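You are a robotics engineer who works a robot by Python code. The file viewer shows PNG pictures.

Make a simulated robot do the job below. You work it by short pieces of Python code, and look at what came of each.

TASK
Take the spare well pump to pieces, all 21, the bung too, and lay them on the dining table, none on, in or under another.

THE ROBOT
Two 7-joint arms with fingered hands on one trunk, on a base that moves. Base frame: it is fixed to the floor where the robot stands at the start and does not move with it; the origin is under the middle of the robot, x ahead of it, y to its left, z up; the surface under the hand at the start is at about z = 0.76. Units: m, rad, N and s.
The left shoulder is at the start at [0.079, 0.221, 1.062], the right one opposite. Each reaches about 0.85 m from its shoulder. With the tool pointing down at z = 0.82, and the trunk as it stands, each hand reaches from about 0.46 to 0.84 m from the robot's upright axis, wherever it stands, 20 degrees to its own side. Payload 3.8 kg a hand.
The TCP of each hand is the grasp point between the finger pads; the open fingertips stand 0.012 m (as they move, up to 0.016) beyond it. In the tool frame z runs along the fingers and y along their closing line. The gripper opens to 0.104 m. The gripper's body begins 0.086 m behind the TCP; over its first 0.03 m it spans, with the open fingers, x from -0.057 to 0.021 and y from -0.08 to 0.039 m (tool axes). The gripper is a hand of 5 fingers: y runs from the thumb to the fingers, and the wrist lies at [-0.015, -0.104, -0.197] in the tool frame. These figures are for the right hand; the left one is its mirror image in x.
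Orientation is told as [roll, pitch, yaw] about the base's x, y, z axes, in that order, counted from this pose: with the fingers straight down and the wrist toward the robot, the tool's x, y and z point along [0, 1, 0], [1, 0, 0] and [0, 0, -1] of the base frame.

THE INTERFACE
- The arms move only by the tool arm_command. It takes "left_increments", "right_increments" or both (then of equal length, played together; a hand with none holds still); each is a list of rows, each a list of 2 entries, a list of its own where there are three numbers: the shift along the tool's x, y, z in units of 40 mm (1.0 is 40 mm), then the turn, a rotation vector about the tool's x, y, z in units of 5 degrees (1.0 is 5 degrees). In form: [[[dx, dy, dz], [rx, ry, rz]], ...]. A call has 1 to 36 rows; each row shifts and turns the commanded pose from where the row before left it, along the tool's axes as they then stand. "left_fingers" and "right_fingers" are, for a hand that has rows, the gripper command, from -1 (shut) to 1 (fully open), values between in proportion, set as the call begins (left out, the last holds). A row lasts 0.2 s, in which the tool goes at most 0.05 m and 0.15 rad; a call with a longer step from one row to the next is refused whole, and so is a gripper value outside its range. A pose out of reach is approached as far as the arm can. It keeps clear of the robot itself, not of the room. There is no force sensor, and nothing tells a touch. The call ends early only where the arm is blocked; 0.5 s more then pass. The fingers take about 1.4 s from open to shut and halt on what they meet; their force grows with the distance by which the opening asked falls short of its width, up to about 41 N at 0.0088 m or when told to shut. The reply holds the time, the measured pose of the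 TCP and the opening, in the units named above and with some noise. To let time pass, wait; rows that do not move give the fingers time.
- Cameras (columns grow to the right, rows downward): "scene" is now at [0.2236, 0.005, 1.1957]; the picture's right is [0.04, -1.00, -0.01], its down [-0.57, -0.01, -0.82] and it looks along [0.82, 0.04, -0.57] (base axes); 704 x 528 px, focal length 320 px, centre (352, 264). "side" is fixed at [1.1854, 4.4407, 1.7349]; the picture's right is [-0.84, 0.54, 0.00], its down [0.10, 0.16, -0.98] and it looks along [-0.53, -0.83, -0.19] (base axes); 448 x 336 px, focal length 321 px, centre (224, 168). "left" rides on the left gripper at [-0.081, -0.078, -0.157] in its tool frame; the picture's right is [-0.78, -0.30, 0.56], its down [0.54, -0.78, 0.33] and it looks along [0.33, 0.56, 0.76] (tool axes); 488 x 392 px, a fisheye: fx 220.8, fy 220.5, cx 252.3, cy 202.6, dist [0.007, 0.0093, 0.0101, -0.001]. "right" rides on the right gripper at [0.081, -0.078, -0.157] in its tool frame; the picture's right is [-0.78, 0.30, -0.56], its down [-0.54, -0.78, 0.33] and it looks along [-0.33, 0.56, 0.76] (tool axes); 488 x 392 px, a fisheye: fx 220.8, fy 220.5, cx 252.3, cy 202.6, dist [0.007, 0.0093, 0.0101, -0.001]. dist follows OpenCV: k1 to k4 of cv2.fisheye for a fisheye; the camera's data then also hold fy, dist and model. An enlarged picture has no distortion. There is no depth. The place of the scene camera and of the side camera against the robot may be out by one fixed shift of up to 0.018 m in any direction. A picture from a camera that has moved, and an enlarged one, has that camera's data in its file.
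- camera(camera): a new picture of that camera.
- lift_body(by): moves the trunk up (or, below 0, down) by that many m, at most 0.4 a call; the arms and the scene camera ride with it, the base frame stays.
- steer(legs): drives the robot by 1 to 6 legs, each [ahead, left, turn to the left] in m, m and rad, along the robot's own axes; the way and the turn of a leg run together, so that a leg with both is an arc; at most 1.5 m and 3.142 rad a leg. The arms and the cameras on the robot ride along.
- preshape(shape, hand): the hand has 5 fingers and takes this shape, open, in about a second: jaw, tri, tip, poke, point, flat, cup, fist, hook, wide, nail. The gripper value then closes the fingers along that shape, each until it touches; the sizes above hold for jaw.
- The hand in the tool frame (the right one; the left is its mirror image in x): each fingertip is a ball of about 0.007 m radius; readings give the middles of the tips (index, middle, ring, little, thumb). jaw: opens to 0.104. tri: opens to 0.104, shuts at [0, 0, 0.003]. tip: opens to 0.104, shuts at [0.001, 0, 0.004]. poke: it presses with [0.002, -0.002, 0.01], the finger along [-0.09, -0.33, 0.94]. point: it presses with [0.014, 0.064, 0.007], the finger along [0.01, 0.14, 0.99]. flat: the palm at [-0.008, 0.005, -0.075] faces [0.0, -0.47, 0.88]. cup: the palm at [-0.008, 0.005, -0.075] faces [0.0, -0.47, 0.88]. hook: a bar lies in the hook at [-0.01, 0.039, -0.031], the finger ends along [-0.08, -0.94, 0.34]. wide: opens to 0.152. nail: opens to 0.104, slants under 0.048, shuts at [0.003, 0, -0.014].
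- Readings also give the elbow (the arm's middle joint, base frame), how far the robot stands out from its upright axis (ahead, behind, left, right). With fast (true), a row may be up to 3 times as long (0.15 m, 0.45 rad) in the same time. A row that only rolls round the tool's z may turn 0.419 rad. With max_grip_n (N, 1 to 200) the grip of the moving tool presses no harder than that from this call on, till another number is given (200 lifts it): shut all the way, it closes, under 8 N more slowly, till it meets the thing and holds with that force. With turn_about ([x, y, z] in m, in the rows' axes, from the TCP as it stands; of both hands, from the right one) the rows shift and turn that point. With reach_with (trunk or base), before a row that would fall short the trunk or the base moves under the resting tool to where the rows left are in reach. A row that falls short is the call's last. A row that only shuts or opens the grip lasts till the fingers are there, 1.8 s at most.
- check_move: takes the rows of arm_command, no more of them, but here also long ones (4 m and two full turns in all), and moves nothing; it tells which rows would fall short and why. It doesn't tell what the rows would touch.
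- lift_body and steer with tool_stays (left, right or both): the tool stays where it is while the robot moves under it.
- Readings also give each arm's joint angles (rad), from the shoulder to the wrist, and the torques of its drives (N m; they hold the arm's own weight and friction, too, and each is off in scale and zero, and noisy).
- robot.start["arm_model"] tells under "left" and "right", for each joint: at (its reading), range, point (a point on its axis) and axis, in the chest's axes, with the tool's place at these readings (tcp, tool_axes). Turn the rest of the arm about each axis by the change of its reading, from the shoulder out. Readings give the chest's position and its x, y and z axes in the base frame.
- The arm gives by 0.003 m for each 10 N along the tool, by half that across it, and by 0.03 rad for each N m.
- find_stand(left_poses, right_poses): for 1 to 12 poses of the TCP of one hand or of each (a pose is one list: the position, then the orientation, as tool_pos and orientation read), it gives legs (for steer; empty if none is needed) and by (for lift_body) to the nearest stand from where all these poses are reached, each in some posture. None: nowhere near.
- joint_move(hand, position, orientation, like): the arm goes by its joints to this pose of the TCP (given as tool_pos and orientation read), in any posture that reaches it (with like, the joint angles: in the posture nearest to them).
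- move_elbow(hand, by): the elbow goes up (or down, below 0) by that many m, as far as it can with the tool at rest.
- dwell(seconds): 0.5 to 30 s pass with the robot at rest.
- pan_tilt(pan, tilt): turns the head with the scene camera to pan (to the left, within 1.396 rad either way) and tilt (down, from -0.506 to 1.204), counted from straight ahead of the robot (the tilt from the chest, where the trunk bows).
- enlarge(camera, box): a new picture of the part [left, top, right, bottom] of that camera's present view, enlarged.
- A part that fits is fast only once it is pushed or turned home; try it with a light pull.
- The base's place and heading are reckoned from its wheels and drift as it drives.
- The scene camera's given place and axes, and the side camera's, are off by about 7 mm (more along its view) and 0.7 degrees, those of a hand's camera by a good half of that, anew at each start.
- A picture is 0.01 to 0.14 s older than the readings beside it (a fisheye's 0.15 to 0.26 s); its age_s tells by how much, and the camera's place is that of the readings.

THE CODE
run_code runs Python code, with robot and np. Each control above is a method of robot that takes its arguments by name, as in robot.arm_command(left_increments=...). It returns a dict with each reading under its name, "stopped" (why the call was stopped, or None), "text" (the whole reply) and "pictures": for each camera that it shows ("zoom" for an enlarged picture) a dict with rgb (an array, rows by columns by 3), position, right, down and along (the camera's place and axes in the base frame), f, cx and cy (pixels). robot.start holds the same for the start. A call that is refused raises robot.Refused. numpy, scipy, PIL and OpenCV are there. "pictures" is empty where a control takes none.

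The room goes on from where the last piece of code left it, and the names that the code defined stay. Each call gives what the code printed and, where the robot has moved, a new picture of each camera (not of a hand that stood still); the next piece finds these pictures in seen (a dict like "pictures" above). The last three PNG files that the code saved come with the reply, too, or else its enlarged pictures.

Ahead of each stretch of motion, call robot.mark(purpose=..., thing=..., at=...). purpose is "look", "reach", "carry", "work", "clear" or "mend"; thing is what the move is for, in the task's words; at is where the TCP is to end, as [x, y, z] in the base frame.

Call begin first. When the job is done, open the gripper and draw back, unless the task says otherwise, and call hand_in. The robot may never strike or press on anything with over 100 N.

Request:
begin()

```text
The code runs in /workdir/runs/start0.
time: 0.0
left_tool_pos: [0.3577, 0.368, 1.2068]
left_orientation: [0.0, -0.001, 0.001]
left_gripper_width: 0.1039
left_shape: jaw
left_fingertips: [[-0.0061, 0.0579, 0.0029], [0.0119, 0.0587, 0.0037], [0.0281, 0.0597, -0.0008], [0.0428, 0.0566, -0.019], [0.0009, -0.0591, 0.0017]]
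left_joint angles: [0.525, 1.805, 0.731, 1.876, 1.897, -1.834, 0.473]
left_joint torques: [4.84, 9.2, 5.51, -3.04, -0.37, 0.75, 0.0]
left_elbow: [0.0749, 0.5002, 1.1482]
right_tool_pos: [0.4307, -0.0168, 1.2707]
right_orientation: [0.001, 0.001, 0.001]
right_gripper_width: 0.1037
right_shape: jaw
right_fingertips: [[0.0053, 0.0586, 0.0032], [-0.0112, 0.0584, 0.0047], [-0.0279, 0.0593, 0.0005], [-0.0433, 0.0578, -0.0188], [0.0005, -0.0592, 0.002]]
right_joint angles: [2.546, 0.314, -1.164, 1.41, -1.557, 2.011, -2.026]
right_joint torques: [10.52, 1.18, 5.17, -2.38, -0.55, -0.52, 0.09]
right_elbow: [0.2855, -0.2879, 1.2627]
trunk travel left (down, up): [-0.15, 0.306]
robot x, y, heading: [-0.0011, 0.0006, 0.001]
stands out: [0.507, 0.316, 0.571, 0.362]
chest position: [0.0405, -0.0005, 1.072]
chest axes: [[0.97, 0.0, -0.243], [0.0, 1.0, -0.0001], [0.243, 0.0001, 0.97]]
head pan, tilt: [0.042, 0.367]
at 0 s; pictures: scene, right, left, side
```

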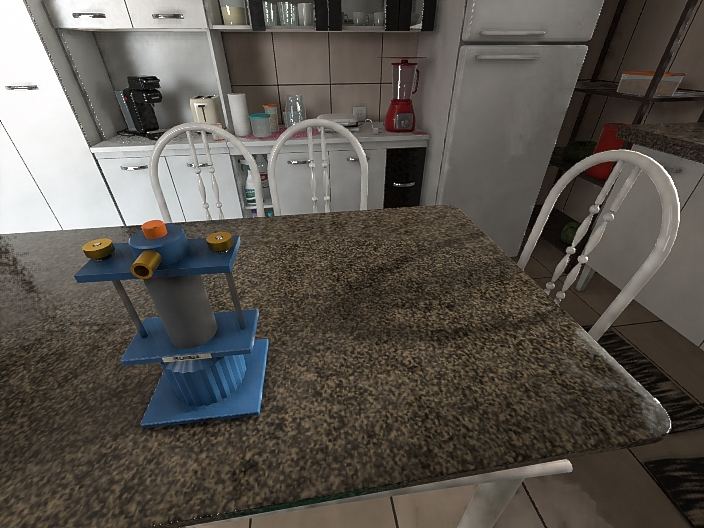

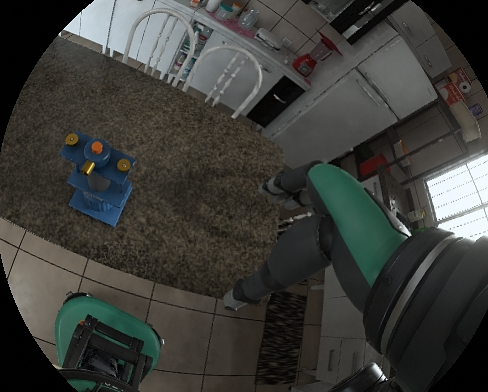

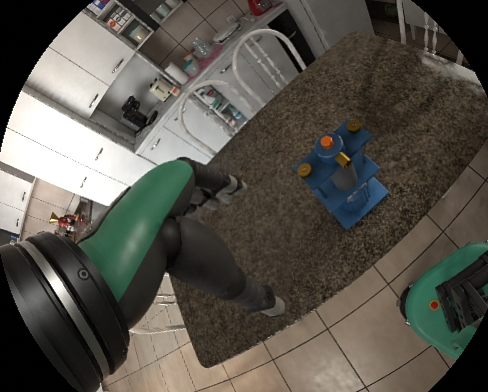

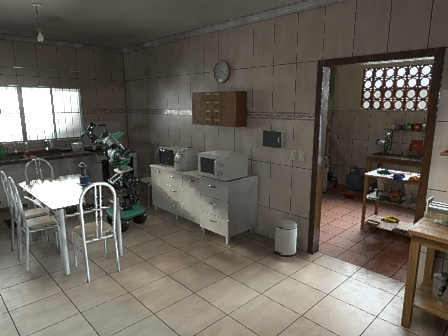

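```python
import json
from PIL import Image
print(robot.start.keys())
print(robot.start['arm_model'])
for k,v in robot.start['pictures'].items(): print(k,{a:b for a,b in v.items() if a!='rgb'})
r=robot.enlarge(camera='scene',box=[50,200,310,440]); z1=r['pictures']['zoom']; print({a:b for a,b in z1.items() if a!='rgb'}, z1['rgb'].shape)
r=robot.enlarge(camera='right',box=[45,120,165,235]); z2=r['pictures']['zoom']
r=robot.enlarge(camera='left',box=[280,110,400,235]); z3=r['pictures']['zoom']
```

```text
dict_keys(['stopped', 'text', 'time', 'left_tool_pos', 'left_orientation', 'left_gripper_width', 'left_shape', 'left_fingertips', 'left_joint angles', 'left_joint torques', 'left_elbow', 'right_tool_pos', 'right_orientation', 'right_gripper_width', 'right_shape', 'right_fingertips', 'right_joint angles', 'right_joint torques', 'right_elbow', 'trunk travel left (down, up)', 'robot x, y, heading', 'stands out', 'chest position', 'chest axes', 'head pan, tilt', 'pictures', 'arm_model'])
{'left': {'at': [0.52587, 1.80519, 0.73182, 1.87571, 1.8977, -1.83417, 0.47281], 'range': [[-1.15192, 2.96706], [-0.40143, 2.56563], [-2.56563, 2.56563], [0.03491, 2.51327], [-2.86234, 2.86234], [-2.00713, 2.00713], [-3.00197, 3.00197]], 'point': [[0.0397, 0.152, 0.0002], [0.0397, 0.221, 0.0002], [0.0295, 0.3062, 0.0178], [0.015, 0.5004, 0.0866], [0.0499, 0.4803, 0.1879], [0.1252, 0.3821, 0.3735], [0.168, 0.3821, 0.3389]], 'axis': [[0.0, -1.0, -0.0001], [0.8648, 0.0, 0.5022], [0.1167, -0.9726, -0.201], [0.9412, 0.1729, -0.2902], [-0.3374, 0.4401, -0.8322], [-0.2869, -0.89, -0.3543], [-0.7779, 0.0005, 0.6284]], 'slides': [False, False, False, False, False, False, False], 'tcp': [0.2744, 0.3671, 0.2076], 'tool_axes': [[0.0008, 1.0, 0.0002], [0.97, -0.0008, 0.243], [0.243, 0.0, -0.97]]}, 'right':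 {'at': [2.54661, 0.31451, -1.16466, 1.40988, -1.55631, 2.00992, -2.02633], 'range': [[-1.15192, 2.96706], [-0.40143, 2.56563], [-2.56563, 2.56563], [0.03491, 2.51327], [-2.86234, 2.86234], [-2.00713, 2.00713], [-3.00197, 3.00197]], 'point': [[0.0397, -0.1522, 0.0002], [0.0397, -0.2212, 0.0002], [0.0864, -0.2483, 0.0692], [0.1903, -0.2857, 0.2437], [0.1982, -0.2136, 0.3251], [0.1803, -0.0323, 0.4538], [0.223, -0.0323, 0.4192]], 'axis': [[0.0, -1.0, -0.0001], [0.8283, 0.0001, -0.5603], [0.5328, -0.3094, 0.7877], [-0.8294, -0.3757, 0.4135], [-0.0805, 0.8127, 0.5771], [-0.5647, 0.4399, -0.6983], [0.7776, 0.0003, -0.6287]], 'slides': [False, False, False, False, False, False, False], 'tcp': [0.3294, -0.0173, 0.2878], 'tool_axes': [[-0.0003, 1.0, 0.0001], [0.9701, 0.0002, 0.2427], [0.2427, 0.0002, -0.9701]]}}
scene {'position': array([0.2236, 0.005 , 1.1957]), 'right': array([ 0.0398, -0.9992, -0.0099]), 'down': array([-0.5736, -0.0148, -0.819 ]), 'along': array([ 0.8182,  0.0383, -0.5737]), 'f': 319.9, 'cx': 352.0, 'cy': 264.0, 'age_s': 0.097}
right {'position': array([0.3531, 0.0637, 1.4281]), 'right': array([ 0.2967, -0.7761,  0.5564]), 'down': array([-0.7779, -0.5344, -0.3306]), 'along': array([ 0.5539, -0.3348, -0.7622]), 'f': 220.8, 'cx': 252.3, 'cy': 202.6, 'fy': 220.5, 'dist': array([ 0.007 ,  0.0093,  0.0101, -0.001 ]), 'model': 'fisheye', 'age_s': 0.212}
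left {'position': array([0.2801, 0.2875, 1.3634]), 'right': array([-0.2969, -0.7762, -0.5562]), 'down': array([-0.7774,  0.5347, -0.3311]), 'along': array([ 0.5544,  0.3341, -0.7622]), 'f': 220.8, 'cx': 252.3, 'cy': 202.6, 'fy': 220.5, 'dist': array([ 0.007 ,  0.0093,  0.0101, -0.001 ]), 'model': 'fisheye', 'age_s': 0.224}
side {'position': array([1.1854, 4.4407, 1.7349]), 'right': array([-0.8412,  0.5408,  0.    ]), 'down': array([ 0.1015,  0.1578, -0.9822]), 'along': array([-0.5312, -0.8262, -0.1876]), 'f': 320.9, 'cx': 224.0, 'cy': 168.0, 'age_s': 0.081}
{'position': array([0.2236, 0.005 , 1.1957]), 'right': array([ 0.0398, -0.9992, -0.0099]), 'down': array([-0.5736, -0.0148, -0.819 ]), 'along': array([ 0.8182,  0.0383, -0.5737]), 'f': 703.8, 'cx': 730.4, 'cy': 140.8, 'age_s': 0.097} (528, 704, 3)
at 0 s; pictures: 002_zoom.png, 003_zoom.png, 004_zoom.png
```

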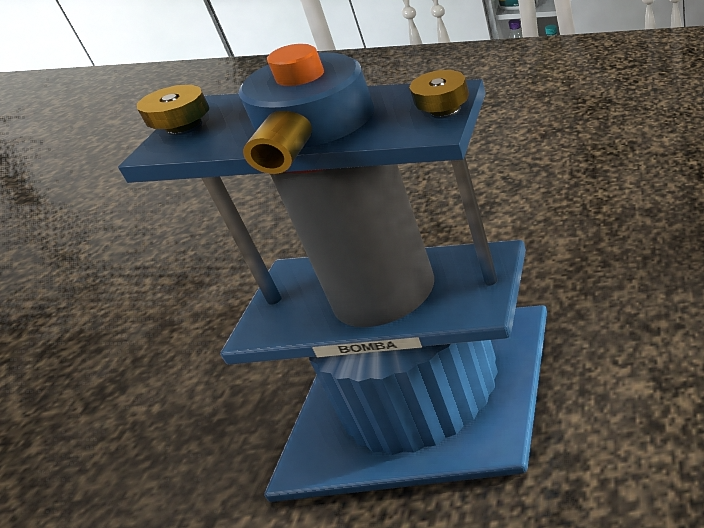

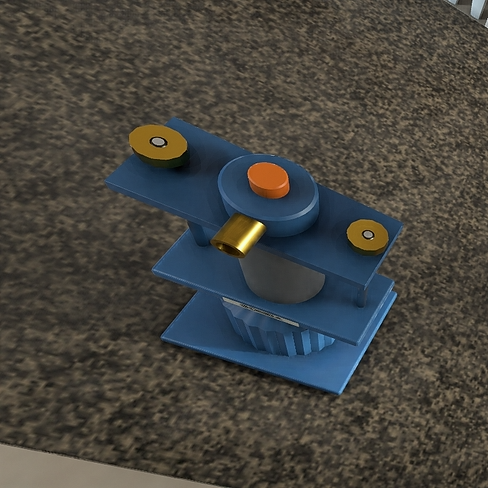

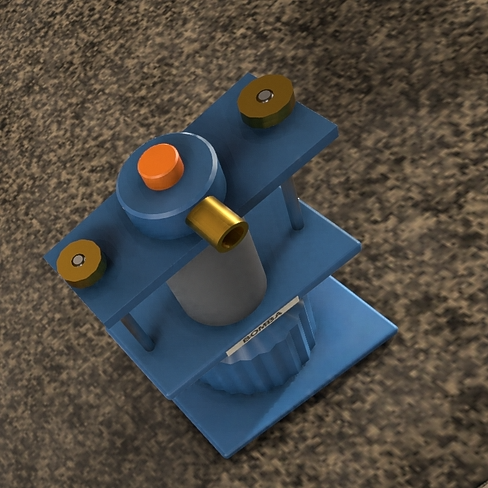

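```python
r=robot.enlarge(camera='scene',box=[65,205,185,295]); za=r['pictures']['zoom']
r=robot.enlarge(camera='scene',box=[150,205,270,295]); zb=r['pictures']['zoom']
r=robot.enlarge(camera='scene',box=[110,285,280,435]); zc=r['pictures']['zoom']
```

```text
at 0 s; pictures: 005_zoom.png, 006_zoom.png, 007_zoom.png
```

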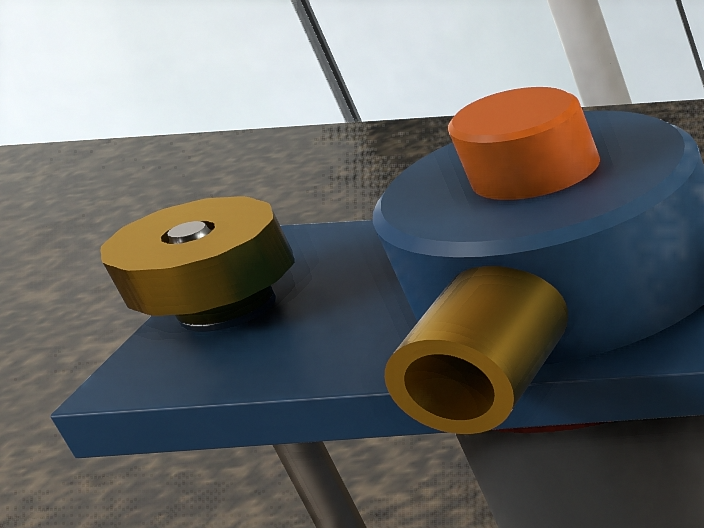

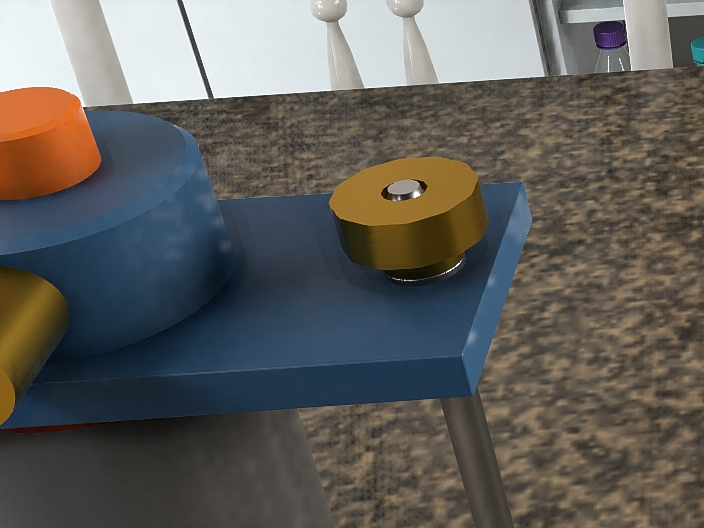

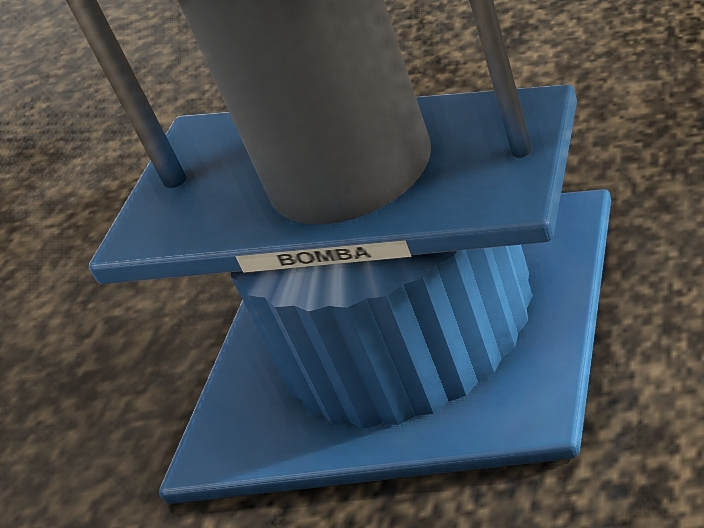

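```python
r=robot.enlarge(camera='side',box=[0,110,170,280]); zs=r['pictures']['zoom']
r=robot.enlarge(camera='side',box=[50,150,115,200]); zs2=r['pictures']['zoom']
```

```text
at 0 s; pictures: 008_zoom.png, 009_zoom.png
```

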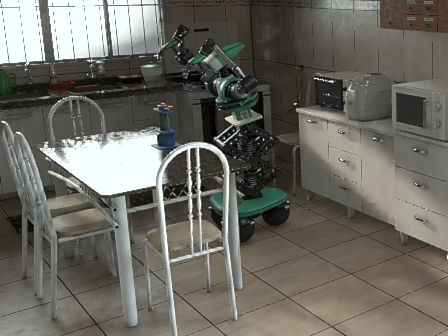

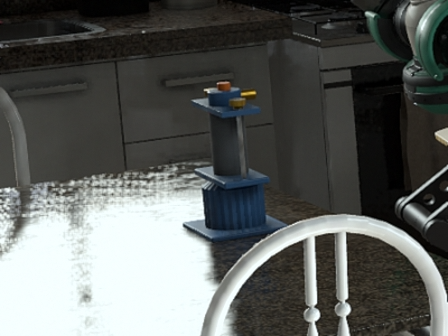

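```python
import cv2
def ray(p,u,v):
    if p.get('model')=='fisheye':
        K=np.array([[p['f'],0,p['cx']],[0,p['fy'],p['cy']],[0,0,1.]])
        xy=cv2.fisheye.undistortPoints(np.array([[[u,v]]],float),K,np.array(p['dist'],float).reshape(4,1))[0,0]
    else: xy=[(u-p['cx'])/p['f'],(v-p['cy'])/p.get('fy',p['f'])]
    d=np.array(p['along'])+xy[0]*np.array(p['right'])+xy[1]*np.array(p['down'])
    return np.array(p['position'],float),d/np.linalg.norm(d)
def proj(p,X):
    X=np.atleast_2d(X)-p['position']
    c=np.stack([X@p['right'],X@p['down'],X@p['along']],1)
    if p.get('model')=='fisheye':
        r=np.hypot(c[:,0],c[:,1]); th=np.arctan2(r,c[:,2]); k=p['dist']
        td=th*(1+k[0]*th**2+k[1]*th**4+k[2]*th**6+k[3]*th**8)
        return np.stack([p['cx']+p['f']*td*c[:,0]/r,p['cy']+p['fy']*td*c[:,1]/r],1)
    return np.stack([p['cx']+p['f']*c[:,0]/c[:,2],p['cy']+p.get('fy',p['f'])*c[:,1]/c[:,2]],1)
def tri(*obs):
    A=np.zeros((3,3));b=np.zeros(3);R=[]
    for p,u,v in obs:
        o,d=ray(p,u,v);M=np.eye(3)-np.outer(d,d);A+=M;b+=M@o;R.append((o,M))
    X=np.linalg.solve(A,b)
    return X.round(4),[round(float(np.linalg.norm(M@(X-o))),4) for o,M in R]
def onz(p,u,v,z):
    o,d=ray(p,u,v);return (o+d*(z-o[2])/d[2]).round(4)
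print('bung',tri((z1,293,56),(z2,267,177),(z3,159,163)))
print('nutL',tri((z1,169,97),(z2,158,142),(z3,78,260)))
print('nutR',tri((z1,437,81),(z2,368,235),(z3,265,96)))
print('head FL',tri((z1,119,168),(z2,106,181)))
print('head FR',tri((z1,461,146),(z2,367,288),(z3,337,124)))
print('mid FL',tri((z1,221,354),(z2,151,268),(z3,166,395)))
print('mid FR',tri((z1,510,327),(z2,359,338),(z3,361,243)))
print('base FL',tri((z1,265,494),(z2,160,335),(z3,226,456)))
print('base FR',tri((z1,527,467),(z2,340,389),(z3,397,327)))
print('spout',tri((z1,268,155),(z2,224,249),(z3,234,235)))
for nm,o in [('bung',((z1,293,56),(z2,267,177),(z3,159,163))),('nutL',((z1,169,97),(z2,158,142),(z3,78,260))),('nutR',((z1,437,81),(z2,368,235),(z3,265,96)))]:
    print(nm,tri(o[0],o[1]),tri(o[0],o[2]),tri(o[1],o[2]))
r=robot.enlarge(camera='right',box=[55,125,145,195]); z4=r['pictures']['zoom']
r=robot.enlarge(camera='left',box=[288,112,378,192]); z5=r['pictures']['zoom']
```

```text
bung (array([0.5449, 0.2466, 1.0223]), [0.0037, 0.0036, 0.002])
nutL (array([0.5343, 0.3141, 1.0025]), [0.0049, 0.0053, 0.0025])
nutR (array([0.5563, 0.1794, 1.002 ]), [0.0036, 0.0029, 0.0018])
head FL (array([0.4956, 0.3199, 0.9847]), [0.0057, 0.0057])
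head FR (array([0.5252, 0.1588, 0.9813]), [0.0046, 0.0033, 0.0029])
mid FL (array([0.4931, 0.325 , 0.8462]), [0.0072, 0.0054, 0.0027])
mid FR (array([0.5235, 0.1587, 0.8414]), [0.0056, 0.0044, 0.0031])
base FL (array([0.4615, 0.3177, 0.7461]), [0.0081, 0.0063, 0.0018])
base FR (array([0.4918, 0.1562, 0.7369]), [0.0075, 0.0051, 0.0037])
spout (array([0.4915, 0.2379, 0.9981]), [0.0042, 0.0028, 0.0023])
bung (array([0.543 , 0.2455, 1.0229]), [0.0034, 0.0034]) (array([0.5437, 0.2482, 1.0238]), [0.0022, 0.0022]) (array([0.5487, 0.2458, 1.018 ]), [0.0017, 0.0017])
nutL (array([0.5311, 0.311 , 1.0045]), [0.0048, 0.0048]) (array([0.5325, 0.3161, 1.0048]), [0.0026, 0.0026]) (array([0.5406, 0.3149, 0.9939]), [0.0023, 0.0023])
nutR (array([0.5554, 0.1794, 1.0014]), [0.0031, 0.0031]) (array([0.555 , 0.1808, 1.0032]), [0.0024, 0.0024]) (array([0.559 , 0.1778, 0.9995]), [0.0012, 0.0012])
at 0 s; pictures: 010_zoom.png, 011_zoom.png
```

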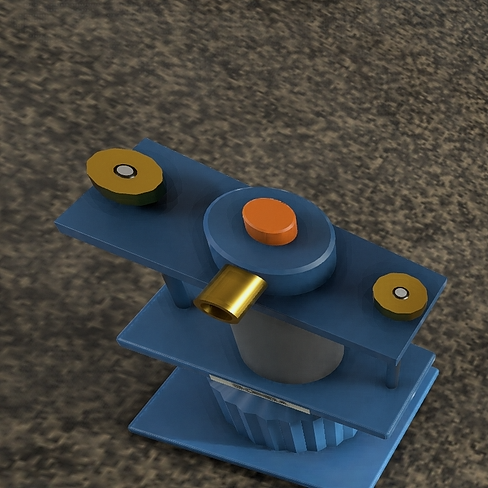

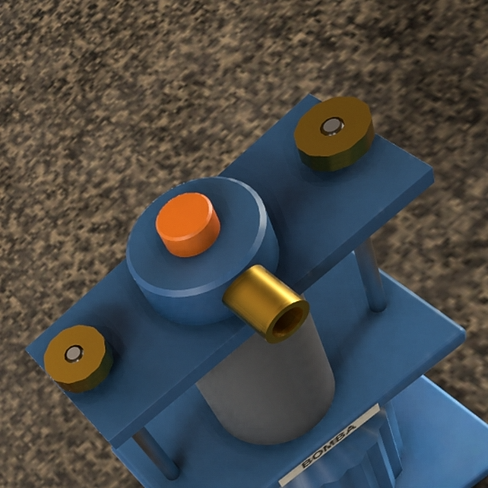

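```python
import os
print(os.getcwd(), os.listdir('.'))
from scipy.spatial.transform import Rotation as Rot
from scipy.optimize import least_squares
S0=robot.start['pictures']
for nm,(u,v) in dict(farR=(455,206),nearR=(668,432),nearR2=(655,440),nearL=(170,524),farL=(0,234),rightmid=(560,305)).items():
    print(nm,onz(S0['scene'],u,v,0.74),onz(S0['scene'],u,v,0.76))
# orthophoto of table
def ortho(p,z,x0=0.25,x1=1.35,y0=-0.6,y1=1.2,res=0.002):
    xs=np.arange(x1,x0,-res);ys=np.arange(y1,y0,-res)
    X,Y=np.meshgrid(xs,ys,indexing='ij')
    P=np.stack([X.ravel(),Y.ravel(),np.full(X.size,z)],1)
    uv=proj(p,P).astype(np.float32)
    bad=((P-p['position'])@p['along'])<0.02
    uv[bad]=-10
    return cv2.remap(p['rgb'],uv[:,0].reshape(X.shape),uv[:,1].reshape(X.shape),cv2.INTER_LINEAR)
ims=[ortho(S0[k],0.74) for k in ['scene','left','right']]
Image.fromarray(np.vstack(ims)).save('ortho.png')
print(robot.start['text'][:1500])
```

```text
/workdir/runs/start0 ['now.json', '.link', '.new', '.mark', '.shown', 'printed.txt', 'pics']
farR [ 1.2182 -0.2936  0.74  ] [ 1.1746 -0.2805  0.76  ]
nearR [ 0.4737 -0.425   0.74  ] [ 0.4627 -0.4062  0.76  ]
nearR2 [ 0.4618 -0.3989  0.74  ] [ 0.4513 -0.3812  0.76  ]
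nearL [0.3453 0.2247 0.74  ] [0.3399 0.215  0.76  ]
farL [1.0002 1.0731 0.74  ] [0.9661 1.0262 0.76  ]
rightmid [ 0.7361 -0.4029  0.74  ] [ 0.7136 -0.385   0.76  ]
time: 0.0
left_tool_pos: [0.3577, 0.368, 1.2068]
left_orientation: [0.0, -0.001, 0.001]
left_gripper_width: 0.1039
left_shape: jaw
left_fingertips: [[-0.0061, 0.0579, 0.0029], [0.0119, 0.0587, 0.0037], [0.0281, 0.0597, -0.0008], [0.0428, 0.0566, -0.019], [0.0009, -0.0591, 0.0017]]
left_joint angles: [0.525, 1.805, 0.731, 1.876, 1.897, -1.834, 0.473]
left_joint torques: [4.84, 9.2, 5.51, -3.04, -0.37, 0.75, 0.0]
left_elbow: [0.0749, 0.5002, 1.1482]
right_tool_pos: [0.4307, -0.0168, 1.2707]
right_orientation: [0.001, 0.001, 0.001]
right_gripper_width: 0.1037
right_shape: jaw
right_fingertips: [[0.0053, 0.0586, 0.0032], [-0.0112, 0.0584, 0.0047], [-0.0279, 0.0593, 0.0005], [-0.0433, 0.0578, -0.0188], [0.0005, -0.0592, 0.002]]
right_joint angles: [2.546, 0.314, -1.164, 1.41, -1.557, 2.011, -2.026]
right_joint torques: [10.52, 1.18, 5.17, -2.38, -0.55, -0.52, 0.09]
right_elbow: [0.2855, -0.2879, 1.2627]
trunk travel left (down, up): [-0.15, 0.306]
robot x, y, heading: [-0.0011, 0.0006, 0.001]
stands out: [0.507, 0.316, 0.571, 0.362]
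chest position: [0.0405, -0.0005, 1.072]
chest axes: [[0.97, 0.0, -0.243], [0.0, 1.0, -0.0001], [0.243, 0.0001, 0.97]]
head pan, tilt: [0.042, 0.367]
at 0 s; pictures: ortho.png
```

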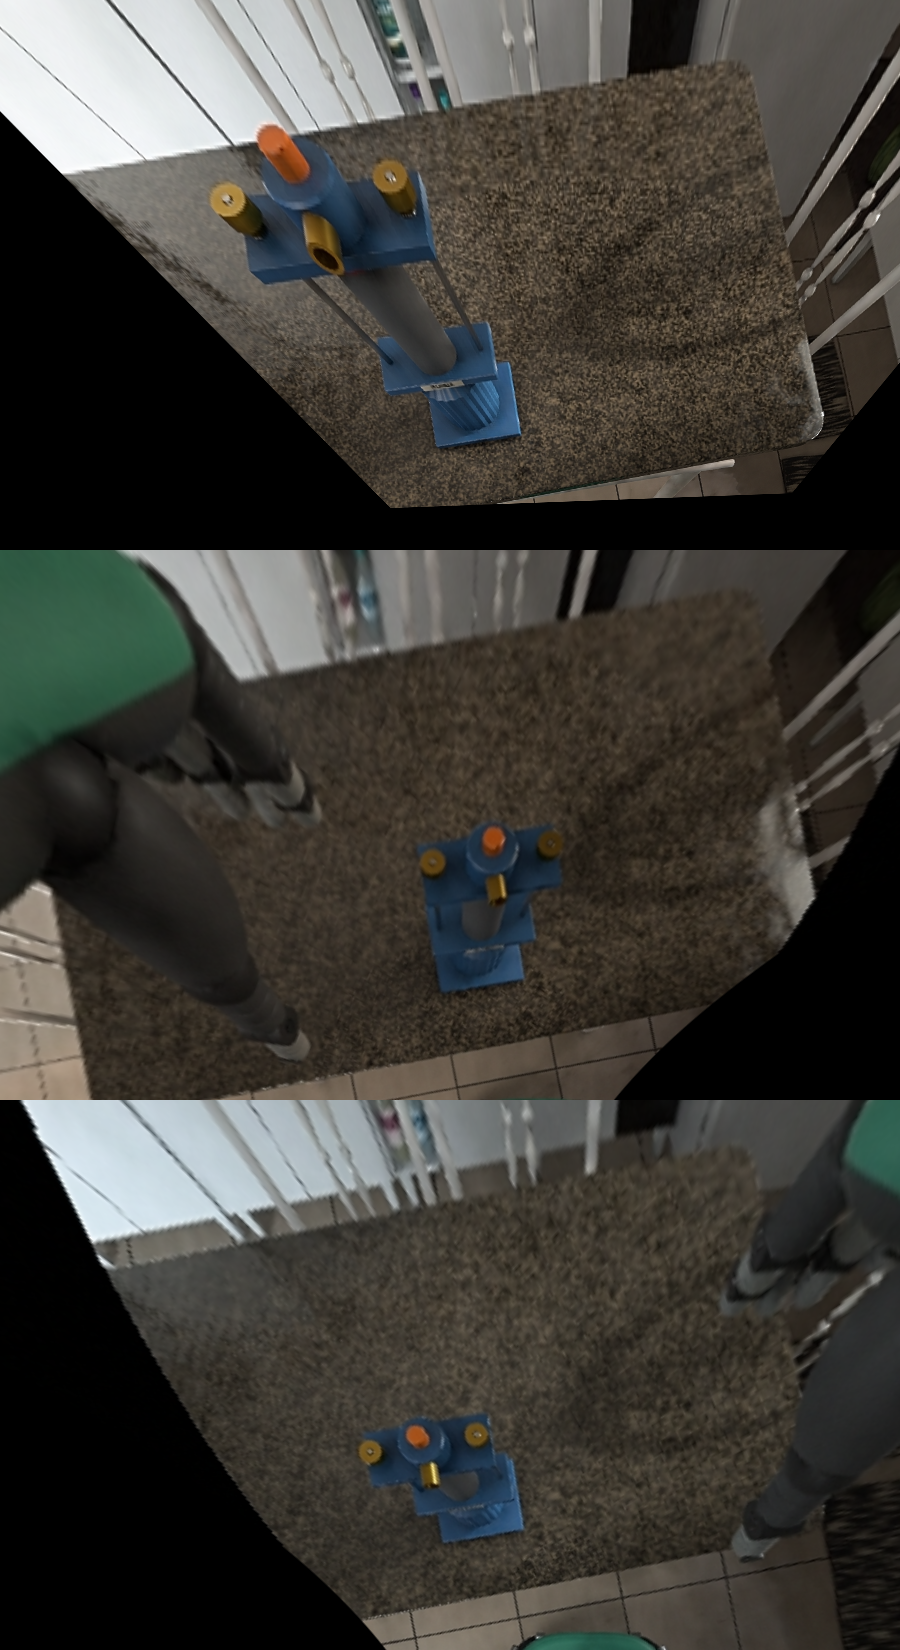

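```python
LOG=[]
def zoom(cam,box):
    p=robot.enlarge(camera=cam,box=[int(round(b)) for b in box])['pictures']['zoom']; p['cam']=cam; return p
SIZE={'scene':(704,528),'left':(488,392),'right':(488,392)}
def zoom_at(cam,base,X,half):
    u,v=proj(base,np.array(X,float))[0]
    W,H=SIZE[cam]; hx=half; hy=half*(0.75 if cam=='scene' else 1)
    u=min(max(u,hx),W-hx); v=min(max(v,hy),H-hy)
    return zoom(cam,[u-hx,v-hy,u+hx,v+hy])
spots=[(0.45,0.05),(0.55,-0.2),(0.75,-0.05),(1.0,-0.1),(0.45,0.42),(0.62,0.52),(0.95,0.1),(0.39,0.25)]
Z0={}
for c in ['scene','left','right']:
    for i,s in enumerate(spots):
        Z0[c,i]=zoom_at(c,S0[c],[*s,0.745],70 if c=='scene' else 42)
def opatch(p,cx,cy,z,half=0.09,res=0.001):
    n=int(2*half/res); xs=cx+half-res*np.arange(n); ys=cy+half-res*np.arange(n)
    X,Y=np.meshgrid(xs,ys,indexing='ij')
    P=np.stack([X.ravel(),Y.ravel(),np.full(X.size,z)],1)
    uv=proj(p,P).astype(np.float32)
    return cv2.remap(p['rgb'],uv[:,0].reshape(X.shape),uv[:,1].reshape(X.shape),cv2.INTER_LINEAR)
Image.fromarray(np.vstack([np.hstack([opatch(Z0[c,i],*s,0.745) for i,s in enumerate(spots)]) for c in ['scene','left','right']])).save('o.png')
print({a:b for a,b in Z0['left',0].items() if a!='rgb'})
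```

```text
{'position': array([0.2801, 0.2875, 1.3634]), 'right': array([-0.2969, -0.7762, -0.5562]), 'down': array([-0.7774,  0.5347, -0.3311]), 'along': array([ 0.5544,  0.3341, -0.7622]), 'f': 620.4, 'cx': -416.3, 'cy': 327.9, 'age_s': 0.224, 'cam': 'left'}
at 0 s; pictures: o.png
```

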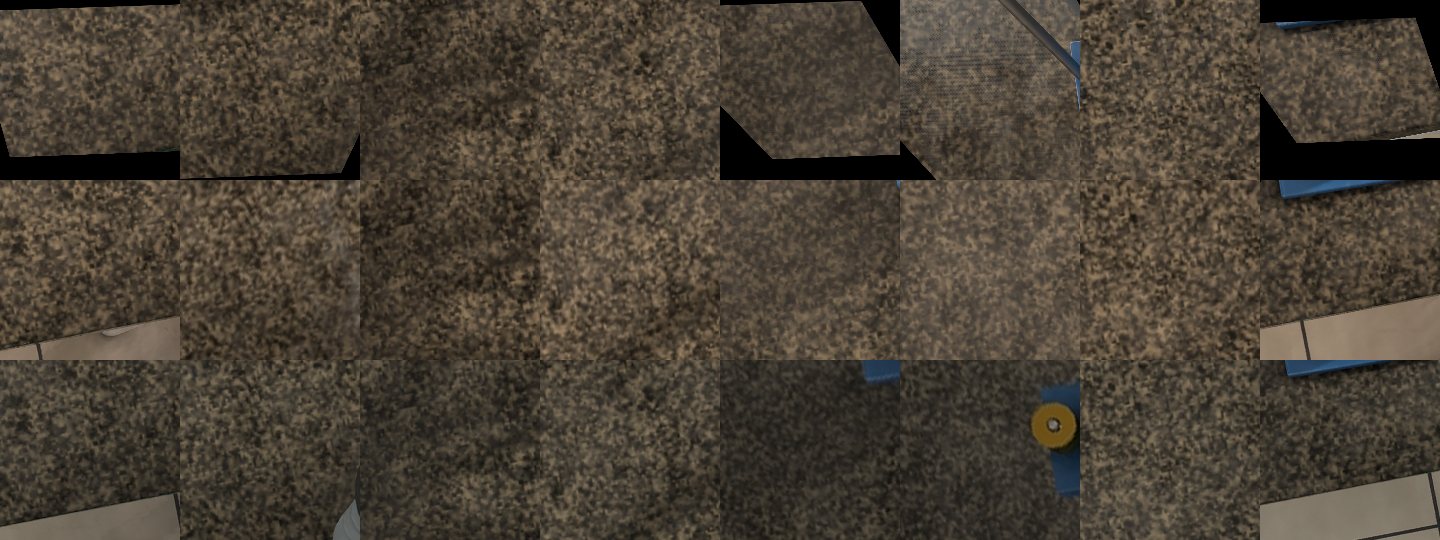

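```python
CAL={c:np.zeros(6) for c in ['scene','left','right']}
def Rn(p):
    M=np.stack([p['right'],p['down'],p['along']],1); U,_,V=np.linalg.svd(M); return U@V
def C(p,cam=None,cal=None):
    cam=cam or p['cam']; c=CAL[cam] if cal is None else cal
    R=Rn(p); R2=R@Rot.from_rotvec(c[:3]).as_matrix()
    q=dict(p); q['position']=p['position']+R@c[3:6]; q['right'],q['down'],q['along']=R2[:,0],R2[:,1],R2[:,2]; q['cam']=cam; q['raw']=p
    return q
def camray(p,u,v):
    q=dict(p); q.update(position=np.zeros(3),right=np.array([1.,0,0]),down=np.array([0,1.,0]),along=np.array([0,0,1.]))
    return ray(q,u,v)[1]
def hp(im):
    g=cv2.cvtColor(im,cv2.COLOR_RGB2GRAY).astype(np.float32); m=(im.sum(2)>0).astype(np.float32)
    return (cv2.GaussianBlur(g,(0,0),0.9)-cv2.GaussianBlur(g*m,(0,0),5)/(cv2.GaussianBlur(m,(0,0),5)+1e-6))*cv2.erode(m,np.ones((5,5)))
def match(pa,pb,x,y,z,h=0.03,s=0.035,res=0.001):
    A=opatch(pa,x,y,z,h,res); B=opatch(pb,x,y,z,h+s,res)
    if (A.sum(2)==0).mean()>0.1: return None
    M=cv2.matchTemplate(hp(B),hp(A),cv2.TM_CCOEFF_NORMED); i,j=np.unravel_index(M.argmax(),M.shape)
    if min(i,j)<1 or max(i,j)>M.shape[0]-2: return None
    di=0.5*(M[i-1,j]-M[i+1,j])/(M[i-1,j]-2*M[i,j]+M[i+1,j]); dj=0.5*(M[i,j-1]-M[i,j+1])/(M[i,j-1]-2*M[i,j]+M[i,j+1])
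    return x+s-(i+di)*res,y+s-(j+dj)*res,M[i,j]
PTS=[]  # dict(kind,obs=[(pic,u,v,sigma)],X)
def add_table(pics,x,y,z,thr=0.4,**k):
    a=pics[0]; obs=[(a,*proj(C(a),[x,y,z])[0],1.0)]; sc=[]
    for b in pics[1:]:
        m=match(C(a),C(b),x,y,z,**k)
        sc.append(None if m is None else (round(m[0]-x,4),round(m[1]-y,4),round(float(m[2]),2)))
        if m is not None and m[2]>thr: obs.append((b,*proj(C(b),[m[0],m[1],z])[0],1.0))
    if len(obs)>1: PTS.append(dict(kind='table',obs=obs,X=np.array([x,y,z])))
    return sc
for i,s in enumerate(spots):
    for d in [(0,0),(0.03,0.04),(0.03,-0.04)]:
        print(i,add_table([Z0['left',i],Z0['scene',i],Z0['right',i]],s[0]+d[0],s[1]+d[1],0.745))
for p,c in [(z1,'scene'),(z2,'right'),(z3,'left'),(z4,'right'),(z5,'left'),(za,'scene'),(zb,'scene'),(zc,'scene')]: p['cam']=c
def add_pt(name,*obs):
    o=[(p,u,v,1.0) for p,u,v in obs]
    PTS.append(dict(kind='free',name=name,obs=o,X=tri(*[(C(p),u,v) for p,u,v in obs])[0]))
add_pt('rodL',(za,187,230),(z4,125,171),(z5,73,353))
add_pt('rodR',(zb,404,187),(z4,401,293),(z5,331,126))
add_pt('bung',(za,515,112),(z4,266,216),(z5,185,216))
add_pt('headFR',(zb,463,355),(z4,396,361),(z5,434,171))
add_pt('spout',(za,449,386),(z4,213,309),(z5,288,320))
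ZT=0.745
def BA(verbose=True,sig=0.0006):
    global ZT
    cams=['scene','left','right']
    views={}; O=[]
    for k,P in enumerate(PTS):
        for p,u,v,s in P['obs']:
            key=(p['cam'],)+tuple(np.round(p['position'],4))+tuple(np.round(p['along'],4))
            if key not in views: views[key]=(len(views),cams.index(p['cam']),p['position'],Rn(p))
            O.append((k,views[key][0],camray(p,u,v),s))
    V=sorted(views.values(),key=lambda a:a[0]); nv=len(V); n=len(PTS)
    vc=np.array([v[1] for v in V]); vp=np.array([v[2] for v in V]); vR=np.array([v[3] for v in V])
    ok=np.array([o[0] for o in O]); ov=np.array([o[1] for o in O]); od=np.array([o[2] for o in O]); os_=np.array([o[3] for o in O])
    e1=np.cross(od,[0,1,0]); e1/=np.linalg.norm(e1,axis=1)[:,None]; e2=np.cross(od,e1)
    tab=np.array([P['kind']=='table' for P in PTS])
    pri=np.array([[0.009]*3+[0.01]*3,[0.005]*3+[0.003]*3,[0.005]*3+[0.003]*3])
    def f(x):
        c=x[:18].reshape(3,6); zt=x[18]; dv=x[19:19+6*nv].reshape(nv,6); X=x[19+6*nv:].reshape(n,3)
        cc=c[vc]+dv
        R=vR@Rot.from_rotvec(cc[:,:3]).as_matrix(); pos=vp+np.einsum('nij,nj->ni',vR,cc[:,3:])
        d=np.einsum('nji,nj->ni',R[ov],X[ok]-pos[ov]); d/=np.linalg.norm(d,axis=1)[:,None]
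        return np.concatenate([(d*e1).sum(1)/sig/os_,(d*e2).sum(1)/sig/os_,(c/pri).ravel(),(dv/np.array([0.001]*3+[0.0004]*3)).ravel(),(X[tab,2]-zt)/0.0001])
    x0=np.concatenate([np.array([CAL[c] for c in cams]).ravel(),[ZT],np.zeros(6*nv),np.array([P['X'] for P in PTS]).ravel()])
    x=x0.copy()
    for it in range(8):
        r=f(x); J=np.stack([(f(x+1e-6*e)-r)/1e-6 for e in np.eye(len(x))],1)
        w=np.ones(len(r)); m=2*len(O); w[:m]=1/np.sqrt(1+(r[:m]/2.5)**2) if it>1 else 1
        dx=np.linalg.solve((J*w[:,None]).T@(J*w[:,None]),-(J*w[:,None]).T@(r*w)); x+=dx
        if it>3 and abs(dx).max()<2e-5: break
    r=f(x); cov=np.linalg.inv((J*w[:,None]).T@(J*w[:,None])); sd=np.sqrt(np.diag(cov))
    for i,c in enumerate(cams): CAL[c]=x[6*i:6*i+6]
    ZT=x[18]; X=x[19+6*nv:].reshape(n,3); SX=sd[19+6*nv:].reshape(n,3)
    for P,xx in zip(PTS,X): P['X']=xx
    if verbose:
        print('rms',np.sqrt((r[:m]**2).mean()).round(2),'max',abs(r[:m]).max().round(1),'ZT',ZT.round(4),'+-',sd[18].round(4),'views',nv,'pts',n)
        for i,c in enumerate(cams): print(c,CAL[c].round(4),sd[6*i:6*i+6].round(4))
        for k,P in enumerate(PTS):
            if P['kind']=='free': print(P['name'],P['X'].round(4),SX[k].round(4),np.hypot(r[:m//2],r[m//2:m])[ok==k].round(1))
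BA()
```

```text
0 [(np.float64(-0.0113), np.float64(0.0002), 0.98), (np.float64(0.0027), np.float64(-0.0035), 0.94)]
0 [(np.float64(-0.0116), np.float64(-0.0), 0.96), (np.float64(0.0022), np.float64(-0.0041), 0.97)]
0 [(np.float64(-0.0117), np.float64(0.0004), 0.95), (np.float64(0.0025), np.float64(-0.0029), 0.95)]
1 [(np.float64(-0.014), np.float64(0.0024), 0.94), (np.float64(0.0016), np.float64(-0.0001), 0.96)]
1 [(np.float64(-0.0147), np.float64(0.0021), 0.94), (np.float64(0.0009), np.float64(-0.0005), 0.94)]
1 [(np.float64(-0.0148), np.float64(0.0032), 0.93), (np.float64(0.0014), np.float64(0.0003), 0.93)]
2 [(np.float64(-0.0181), np.float64(0.0011), 0.95), (np.float64(-0.0017), np.float64(-0.002), 0.97)]
2 [(np.float64(-0.019), np.float64(0.0004), 0.92), (np.float64(-0.0025), np.float64(-0.0025), 0.92)]
2 [(np.float64(-0.0192), np.float64(0.0018), 0.93), (np.float64(-0.0018), np.float64(-0.0015), 0.95)]
3 [(np.float64(-0.0285), np.float64(0.0026), 0.84), (np.float64(-0.0057), np.float64(-0.0008), 0.95)]
3 [(np.float64(-0.0296), np.float64(0.0017), 0.86), (np.float64(-0.0067), np.float64(-0.0014), 0.94)]
3 [(np.float64(-0.0303), np.float64(0.0036), 0.87), (np.float64(-0.0059), np.float64(-0.0002), 0.96)]
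4 [(np.float64(-0.0102), np.float64(0.0007), 0.97), (np.float64(0.0025), np.float64(-0.01), 0.92)]
4 [(np.float64(-0.0104), np.float64(0.0005), 0.93), (np.float64(0.0017), np.float64(-0.011), 0.92)]
4 [(np.float64(-0.0106), np.float64(0.0001), 0.95), (np.float64(0.0019), np.float64(-0.0089), 0.93)]
5 [(np.float64(-0.0119), np.float64(-0.0014), 0.93), (np.float64(-0.0018), np.float64(-0.0128), 0.9)]
5 [(np.float64(-0.0123), np.float64(-0.0019), 0.91), (np.float64(-0.0027), np.float64(-0.0141), 0.93)]
5 [(np.float64(-0.0127), np.float64(-0.0019), 0.81), (np.float64(-0.0015), np.float64(-0.0114), 0.2)]
6 [(np.float64(-0.0249), np.float64(-0.0016), 0.89), (np.float64(-0.0067), np.float64(-0.004), 0.95)]
6 [(np.float64(-0.0259), np.float64(-0.0024), 0.88), (np.float64(-0.0078), np.float64(-0.0048), 0.94)]
6 [(np.float64(-0.0265), np.float64(-0.001), 0.89), (np.float64(-0.0069), np.float64(-0.0033), 0.95)]
7 [(np.float64(-0.0103), np.float64(0.0005), 0.94), (np.float64(0.0035), np.float64(-0.0068), 0.93)]
7 [(np.float64(-0.0104), np.float64(0.0004), 0.94), (np.float64(0.0029), np.float64(-0.0076), 0.94)]
7 [(np.float64(-0.0106), np.float64(0.0001), 0.96), (np.float64(0.003), np.float64(-0.0061), 0.97)]
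rms 0.7 max 4.7 ZT 0.7479 +- 0.0105 views 3 pts 29
scene [ 0.0132  0.0028 -0.0063 -0.0039 -0.0011  0.0077] [0.0017 0.003  0.0023 0.0033 0.004  0.0024]
left [-0.0011  0.0017 -0.0006  0.0024 -0.0008  0.0047] [0.0023 0.0024 0.0028 0.0024 0.0026 0.0022]
right [ 0.002  -0.0051  0.0029  0.0016  0.0006 -0.0057] [0.0027 0.0021 0.0029 0.0028 0.0021 0.0021]
rodL [0.5328 0.3134 1.0063] [0.0043 0.0033 0.0064] [0.8 1.  0.8]
rodR [0.5543 0.1805 1.0062] [0.0045 0.0023 0.0064] [0.7 1.2 0.9]
bung [0.5424 0.2464 1.028 ] [0.0044 0.0026 0.0061] [1.6 2.8 0.2]
headFR [0.5217 0.1608 0.988 ] [0.0041 0.0023 0.0067] [0.9 0.3 4.7]
spout [0.4909 0.2384 1.0012] [0.0037 0.0025 0.0065] [1.7 5.7 2. ]
at 0 s; pictures: none, as the robot has not moved
```

```python
AM=robot.start['arm_model']
R0=np.array([[0,1,0],[1,0,0],[0,0,-1.]]).T
def Rof(rpy): return Rot.from_euler('xyz',rpy).as_matrix()@R0
def rpyof(R): return Rot.from_matrix(R@R0.T).as_euler('xyz')
def Ry(yaw_deg,pitch=0,roll=0): return Rof(np.radians([roll,pitch,yaw_deg]))
ST=robot.start
def chest(st=None):
    st=st or ST; return np.array(st['chest position']),np.array(st['chest axes']).T
def rod(a,t):
    K=np.array([[0,-a[2],a[1]],[a[2],0,-a[0]],[-a[1],a[0],0]]); return np.eye(3)+np.sin(t)*K+(1-np.cos(t))*K@K
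AMn={h:{k:np.array(v,float) for k,v in AM[h].items()} for h in AM}
def FK(h,q,ch=None):
    m=AMn[h]; cp,cR=ch or chest(); R=cR.copy(); t=cp.copy(); P=[];A=[]
    for i in range(7):
        a=m['axis'][i]/np.linalg.norm(m['axis'][i]); p=m['point'][i]
        P.append(R@p+t); A.append(R@a)
        Ri=rod(a,q[i]-m['at'][i]); t=t+R@(p-Ri@p); R=R@Ri
    return R@m['tcp']+t,R@m['tool_axes'].T,np.array(P),np.array(A)
def IK(h,p,R,q0,ch=None,it=60,mg=0.05):
    m=AMn[h]; q=np.array(q0,float); lo=m['range'][:,0]+mg; hi=m['range'][:,1]-mg
    for k in range(it):
        t,Rt,P,A=FK(h,q,ch); e=np.concatenate([p-t,0.3*Rot.from_matrix(R@Rt.T).as_rotvec()])
        if np.linalg.norm(e)<3e-4: break
        J=np.vstack([np.cross(A,t-P).T,0.3*A.T])
        for _ in range(2):
            dq=J.T@np.linalg.solve(J@J.T+1e-4*np.eye(6),e)
            b=((q<=lo+1e-6)&(dq<0))|((q>=hi-1e-6)&(dq>0))
            if not b.any(): break
            J[:,b]=0
        dq*=min(1,0.3/(abs(dq).max()+1e-9)); q=np.clip(q+dq,lo,hi)
    return q,np.linalg.norm(e)
for h in ['left','right']:
    t,R,P,A=FK(h,ST[h+'_joint angles']); print(t.round(4),rpyof(R).round(3),P.round(3))
def yawrange(h,p,ch=None,q0=None,y0=0):
    q=np.array(ST[h+'_joint angles'] if q0 is None else q0); q,e=IK(h,np.array(p),Ry(y0),q,ch,200)
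    if e>1e-3: return None
    out=[]
    for s in (-1,1):
        qq=q.copy(); y=y0
        while abs(y)<360:
            q2,e=IK(h,np.array(p),Ry(y+5*s),qq,ch)
            if e>1e-3: break
            qq=q2;y+=5*s
        out.append((y,qq.round(2).tolist()))
    return out
cp,cR=chest()
for dz in [0,0.1,0.2]:
  for h in ['left','right']:
    for nm,p in [('L',[0.533,0.313,1.005]),('R',[0.554,0.18,1.005]),('low',[0.543,0.246,0.86])]:
        print(dz,h,nm,yawrange(h,p,(cp+[0,0,dz],cR),y0=0 if h=='left' else 40))
```

```text
[0.3574 0.3667 1.2062] [ 0.     0.001 -0.   ] [[0.079 0.152 1.063]
 [0.079 0.221 1.063]
 [0.073 0.306 1.082]
 [0.076 0.5   1.152]
 [0.135 0.48  1.242]
 [0.253 0.382 1.403]
 [0.286 0.382 1.359]]
[ 0.4299 -0.0178  1.271 ] [-0.     0.001 -0.   ] [[ 0.079 -0.153  1.063]
 [ 0.079 -0.222  1.063]
 [ 0.141 -0.249  1.118]
 [ 0.284 -0.286  1.262]
 [ 0.312 -0.214  1.339]
 [ 0.326 -0.033  1.468]
 [ 0.359 -0.033  1.424]]
0 left L [(-135, [-0.7, 2.48, 0.77, 0.96, 2.7, -1.96, -2.15]), (105, [-0.5, 2.52, 0.8, 1.54, 1.8, -1.92, 2.39])]
0 left R [(-125, [-1.08, 2.52, 1.57, 1.06, 2.34, -1.85, -1.56]), (60, [-0.81, 2.52, 1.35, 1.72, 1.41, -1.9, 1.99])]
0 left low [(-150, [-1.08, 2.52, 1.09, 1.06, 2.41, -1.8, -2.26]), (105, [-1.06, 2.52, 1.2, 1.56, 1.51, -1.95, 2.68])]
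0 right L None
0 right R [(-20, [2.14, -0.32, -1.52, 0.93, -1.94, 1.72, -1.6]), (55, [1.95, 0.02, -1.32, 1.2, -1.69, 1.23, -2.89])]
0 right low [(5, [1.8, -0.35, -1.57, 1.01, -2.21, 1.39, -1.81]), (60, [1.76, -0.15, -1.51, 1.07, -1.77, 0.97, -2.93])]
0.1 left L [(-165, [-0.9, 2.52, 0.86, 1.02, 2.41, -1.96, -2.62]), (135, [-0.82, 2.52, 0.9, 1.37, 1.89, -1.96, 2.89])]
0.1 left R [(-130, [-1.06, 2.52, 1.22, 1.13, 2.48, -1.65, -1.81]), (65, [-0.99, 2.52, 1.29, 1.77, 1.3, -1.84, 2.19])]
0.1 left low [(-200, [1.74, 0.5, -1.79, 1.04, 1.77, -1.96, -2.94]), (125, [1.74, 0.56, -1.77, 1.32, 1.45, -1.96, 2.94])]
0.1 right L None
0.1 right R [(-25, [1.94, -0.33, -1.59, 1.0, -2.08, 1.7, -1.43]), (60, [1.81, 0.07, -1.45, 1.28, -1.72, 1.05, -2.95])]
0.1 right low [(10, [1.66, -0.35, -1.74, 0.97, -2.26, 1.18, -1.79]), (60, [1.63, -0.17, -1.65, 1.0, -1.82, 0.79, -2.94])]
0.2 left L [(-190, [1.91, 0.66, -1.95, 1.09, 1.93, -1.96, -2.91]), (140, [2.21, 0.52, -2.44, 1.31, 2.01, -1.71, 2.95])]
0.2 left R [(-120, [-1.1, 2.5, 0.99, 1.2, 2.58, -1.34, -1.84]), (55, [-1.06, 2.52, 1.09, 1.84, 1.15, -1.57, 2.2])]
0.2 left low [(-190, [1.37, 0.36, -1.32, 0.73, 1.35, -1.96, -2.95]), (125, [0.86, -0.33, 0.28, 1.13, -1.03, -1.96, 1.94])]
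0.2 right L None
0.2 right R [(-25, [1.72, -0.33, -1.65, 0.98, -2.26, 1.61, -1.37]), (60, [1.69, 0.07, -1.59, 1.27, -1.81, 0.88, -2.94])]
0.2 right low [(25, [1.47, -0.35, -1.85, 0.82, -2.32, 0.86, -2.03]), (55, [1.47, -0.27, -1.78, 0.78, -1.9, 0.62, -2.88])]
at 0 s; pictures: none, as the robot has not moved
```

```python
from scipy.spatial.transform import Slerp
CMD={h:[np.array(ST[h+'_tool_pos'],float),Rof([0,0,0])] for h in ['left','right']}
HIST=[]; PIC={k:dict(v,cam=k) for k,v in S0.items()}
def upd(r):
    global ST
    ST=r; HIST.append({k:v for k,v in r.items() if k!='pictures'})
    for k,v in r.get('pictures',{}).items(): PIC[k]=dict(v,cam=k)
    return r
def meas(h): return np.array(ST[h+'_tool_pos'],float),Rof(ST[h+'_orientation'])
def sync(h): CMD[h]=list(meas(h))
def show(h='left',tips=False):
    p,R=meas(h)
    print(f"t={ST['time']} {h} pos",p.round(4),'rpy',np.degrees(ST[h+'_orientation']).round(1),'err mm',((p-CMD[h][0])*1000).round(1),np.degrees(Rot.from_matrix(R@CMD[h][1].T).as_rotvec()).round(1),'w',ST[h+'_gripper_width'],'stop',ST['stopped'])
    if tips: print('  tips',ST[h+'_fingertips'],'\n  q',ST[h+'_joint angles'],'tau',ST[h+'_joint torques'],'chest',ST['chest position'])
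def to_rows(h,poses,start=None):
    p,R=start or CMD[h]; rows=[]
    for p2,R2 in poses:
        rows.append([(R.T@(np.array(p2)-p)/0.04).tolist(),(Rot.from_matrix(R.T@R2).as_rotvec()/np.radians(5)).tolist()]); p,R=np.array(p2,float),R2
    return rows
def plan(h,wps,start=None,acc=0.014):
    """wps: list of (pos,R or None,step,blend); flowing path, eased at both ends"""
    p0,R0_=start or CMD[h]; K=[(np.array(p0,float),R0_,0,0)]
    for w in wps:
        w=list(w)+[None]*(4-len(w)); K.append((np.array(w[0],float),K[-1][1] if w[1] is None else w[1],w[2] or 0.044,w[3] or 0.0))
    L=[np.linalg.norm(K[i+1][0]-K[i][0]) for i in range(len(K)-1)]
    def lin(i,s):
        a,b=K[i],K[i+1]; return a[0]+(b[0]-a[0])*s, a[1]@Rot.from_rotvec(Rot.from_matrix(a[1].T@b[1]).as_rotvec()*s).as_matrix()
    def mix(A,B,s): return A[0]+(B[0]-A[0])*s, A[1]@Rot.from_rotvec(Rot.from_matrix(A[1].T@B[1]).as_rotvec()*s).as_matrix()
    D=[];n=len(L)
    bl=[0]+[min(K[i][3],0.5*L[i-1] if i>1 else 0.9*L[i-1],0.5*L[i] if i<n-1 else 0.9*L[i]) for i in range(1,n)]+[0]
    for i in range(n):
        s0=bl[i]/L[i] if L[i]>0 else 0; s1=1-(bl[i+1]/L[i] if L[i]>0 else 0)
        for s in np.linspace(s0,s1,60): D.append((*lin(i,s),K[i+1][2]))
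        if i<n-1 and bl[i+1]>0:
            A=lin(i,s1);B=K[i+1][:2];Cc=lin(i+1,bl[i+1]/L[i+1])
            for s in np.linspace(0,1,30): D.append((*mix(mix(A,B,s),mix(B,Cc,s),s),K[i+1][2]*(1-s)+K[i+2][2]*s))
    ds=[];vm=[]
    for a,b in zip(D[:-1],D[1:]):
        dl=np.linalg.norm(b[0]-a[0]); da=np.linalg.norm(Rot.from_matrix(a[1].T@b[1]).as_rotvec()); d=max(dl,da*0.044/0.135)+1e-9
        ds.append(d); vm.append(min(0.044,b[2]*d/(dl+1e-9)))
    ds=np.array(ds); v=np.array(vm+[0.0]); v[0]=0
    v0=0.006
    v[0]=min(v0,vm[0]); v[-1]=min(v0,vm[-1])
    for i in range(1,len(v)): v[i]=min(v[i],np.sqrt(v[i-1]**2+2*acc*ds[i-1]))
    for i in range(len(v)-2,-1,-1): v[i]=min(v[i],np.sqrt(v[i+1]**2+2*acc*ds[i]))
    T=np.concatenate([[0],np.cumsum(ds/(0.5*(v[:-1]+v[1:])))]); N=max(1,int(np.ceil(T[-1]-1e-6)))
    out=[]
    for t in np.linspace(0,T[-1],N+1)[1:]:
        i=min(np.searchsorted(T,t,side='right')-1,len(ds)-1); out.append(mix(D[i][:2],D[i+1][:2],min(1,(t-T[i])/(T[i+1]-T[i]))))
    return out
def chk(h,poses,start=None):
    r=robot.check_move(**{h+'_increments':to_rows(h,poses,start)[:36]}); return r['text']
def run(h,poses,f=None,quiet=False,**kw):
    for i in range(0,len(poses),36):
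        ch=poses[i:i+36]; a={h+'_increments':to_rows(h,ch)}
        if f is not None and i==0: a[h+'_fingers']=float(f)
        r=upd(robot.arm_command(**a,**kw))
        CMD[h]=[np.array(ch[-1][0],float),ch[-1][1]]
        if r['stopped']:
            print('STOPPED',r['text'][:600]); show(h); sync(h); raise RuntimeError('stopped')
    if not quiet: show(h)
    return r
def go(h,wps,f=None,**kw): return run(h,plan(h,wps),f,**kw)
def fw(w,full=0.104): return float(np.clip(2*w/full-1,-1,1))
def grip(h,f,**kw): return run(h,[tuple(CMD[h])],f,**kw)
def snap(cam):
    r=robot.camera(camera=cam); p=dict(r['pictures'][cam],cam=cam); PIC[cam]=p; return p
robot.mark(purpose='look',thing='well pump',at=[0.358,0.368,1.207])
upd(robot.pan_tilt(pan=0.5,tilt=0.45))
robot.mark(purpose='reach',thing='bung',at=[0.542,0.246,1.029])
upd(robot.preshape(shape='tri',hand='left')); show('left',True)
P=plan('left',[([0.542,0.246,1.085],Ry(-15))]); print(len(P),chk('left',P))
run('left',P,fw(0.05)); show('left',True)
```

```text
t=2.2 left pos [0.3576 0.368  1.2068] rpy [ 0.  -0.1  0.1] err mm [-0.1  0.   0. ] [ 0.  -0.1  0.1] w 0.102 stop None
  tips [[-0.0092, 0.0577, 0.0035], [0.0088, 0.0589, 0.0036], [0.0252, -0.007, -0.0539], [0.0355, -0.0089, -0.0567], [0.0009, -0.0591, 0.0017]] 
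  q [0.525, 1.805, 0.731, 1.876, 1.897, -1.834, 0.473] tau [4.69, 9.37, 5.28, -3.08, -0.34, 0.76, -0.04] chest [0.0404, -0.0005, 1.0721]
9 every row is in reach
left fingertips at the last pose, as now bent (base frame): [[0.595, 0.221, 1.081], [0.601, 0.238, 1.08], [0.541, 0.271, 1.137], [0.542, 0.282, 1.141], [0.485, 0.26, 1.082]]
t=4.5 left pos [0.5409 0.2467 1.084 ] rpy [ -0.1   0.  -15. ] err mm [-1.1  0.7 -1. ] [-0.1  0.   0. ] w 0.0488 stop None
t=4.5 left pos [0.5409 0.2467 1.084 ] rpy [ -0.1   0.  -15. ] err mm [-1.1  0.7 -1. ] [-0.1  0.   0. ] w 0.0488 stop None
  tips [[-0.0083, 0.0319, 0.0042], [0.0093, 0.0323, 0.0046], [0.0253, -0.0072, -0.0555], [0.036, -0.0083, -0.0621], [-0.0005, -0.0338, 0.0027]] 
  q [-0.093, 2.189, 0.702, 1.806, 1.981, -1.072, 0.375] tau [10.45, 6.51, 7.82, -4.39, -0.34, 0.82, 0.04] chest [0.0405, -0.0005, 1.0721]
at 5 s; pictures: scene, left, side
```

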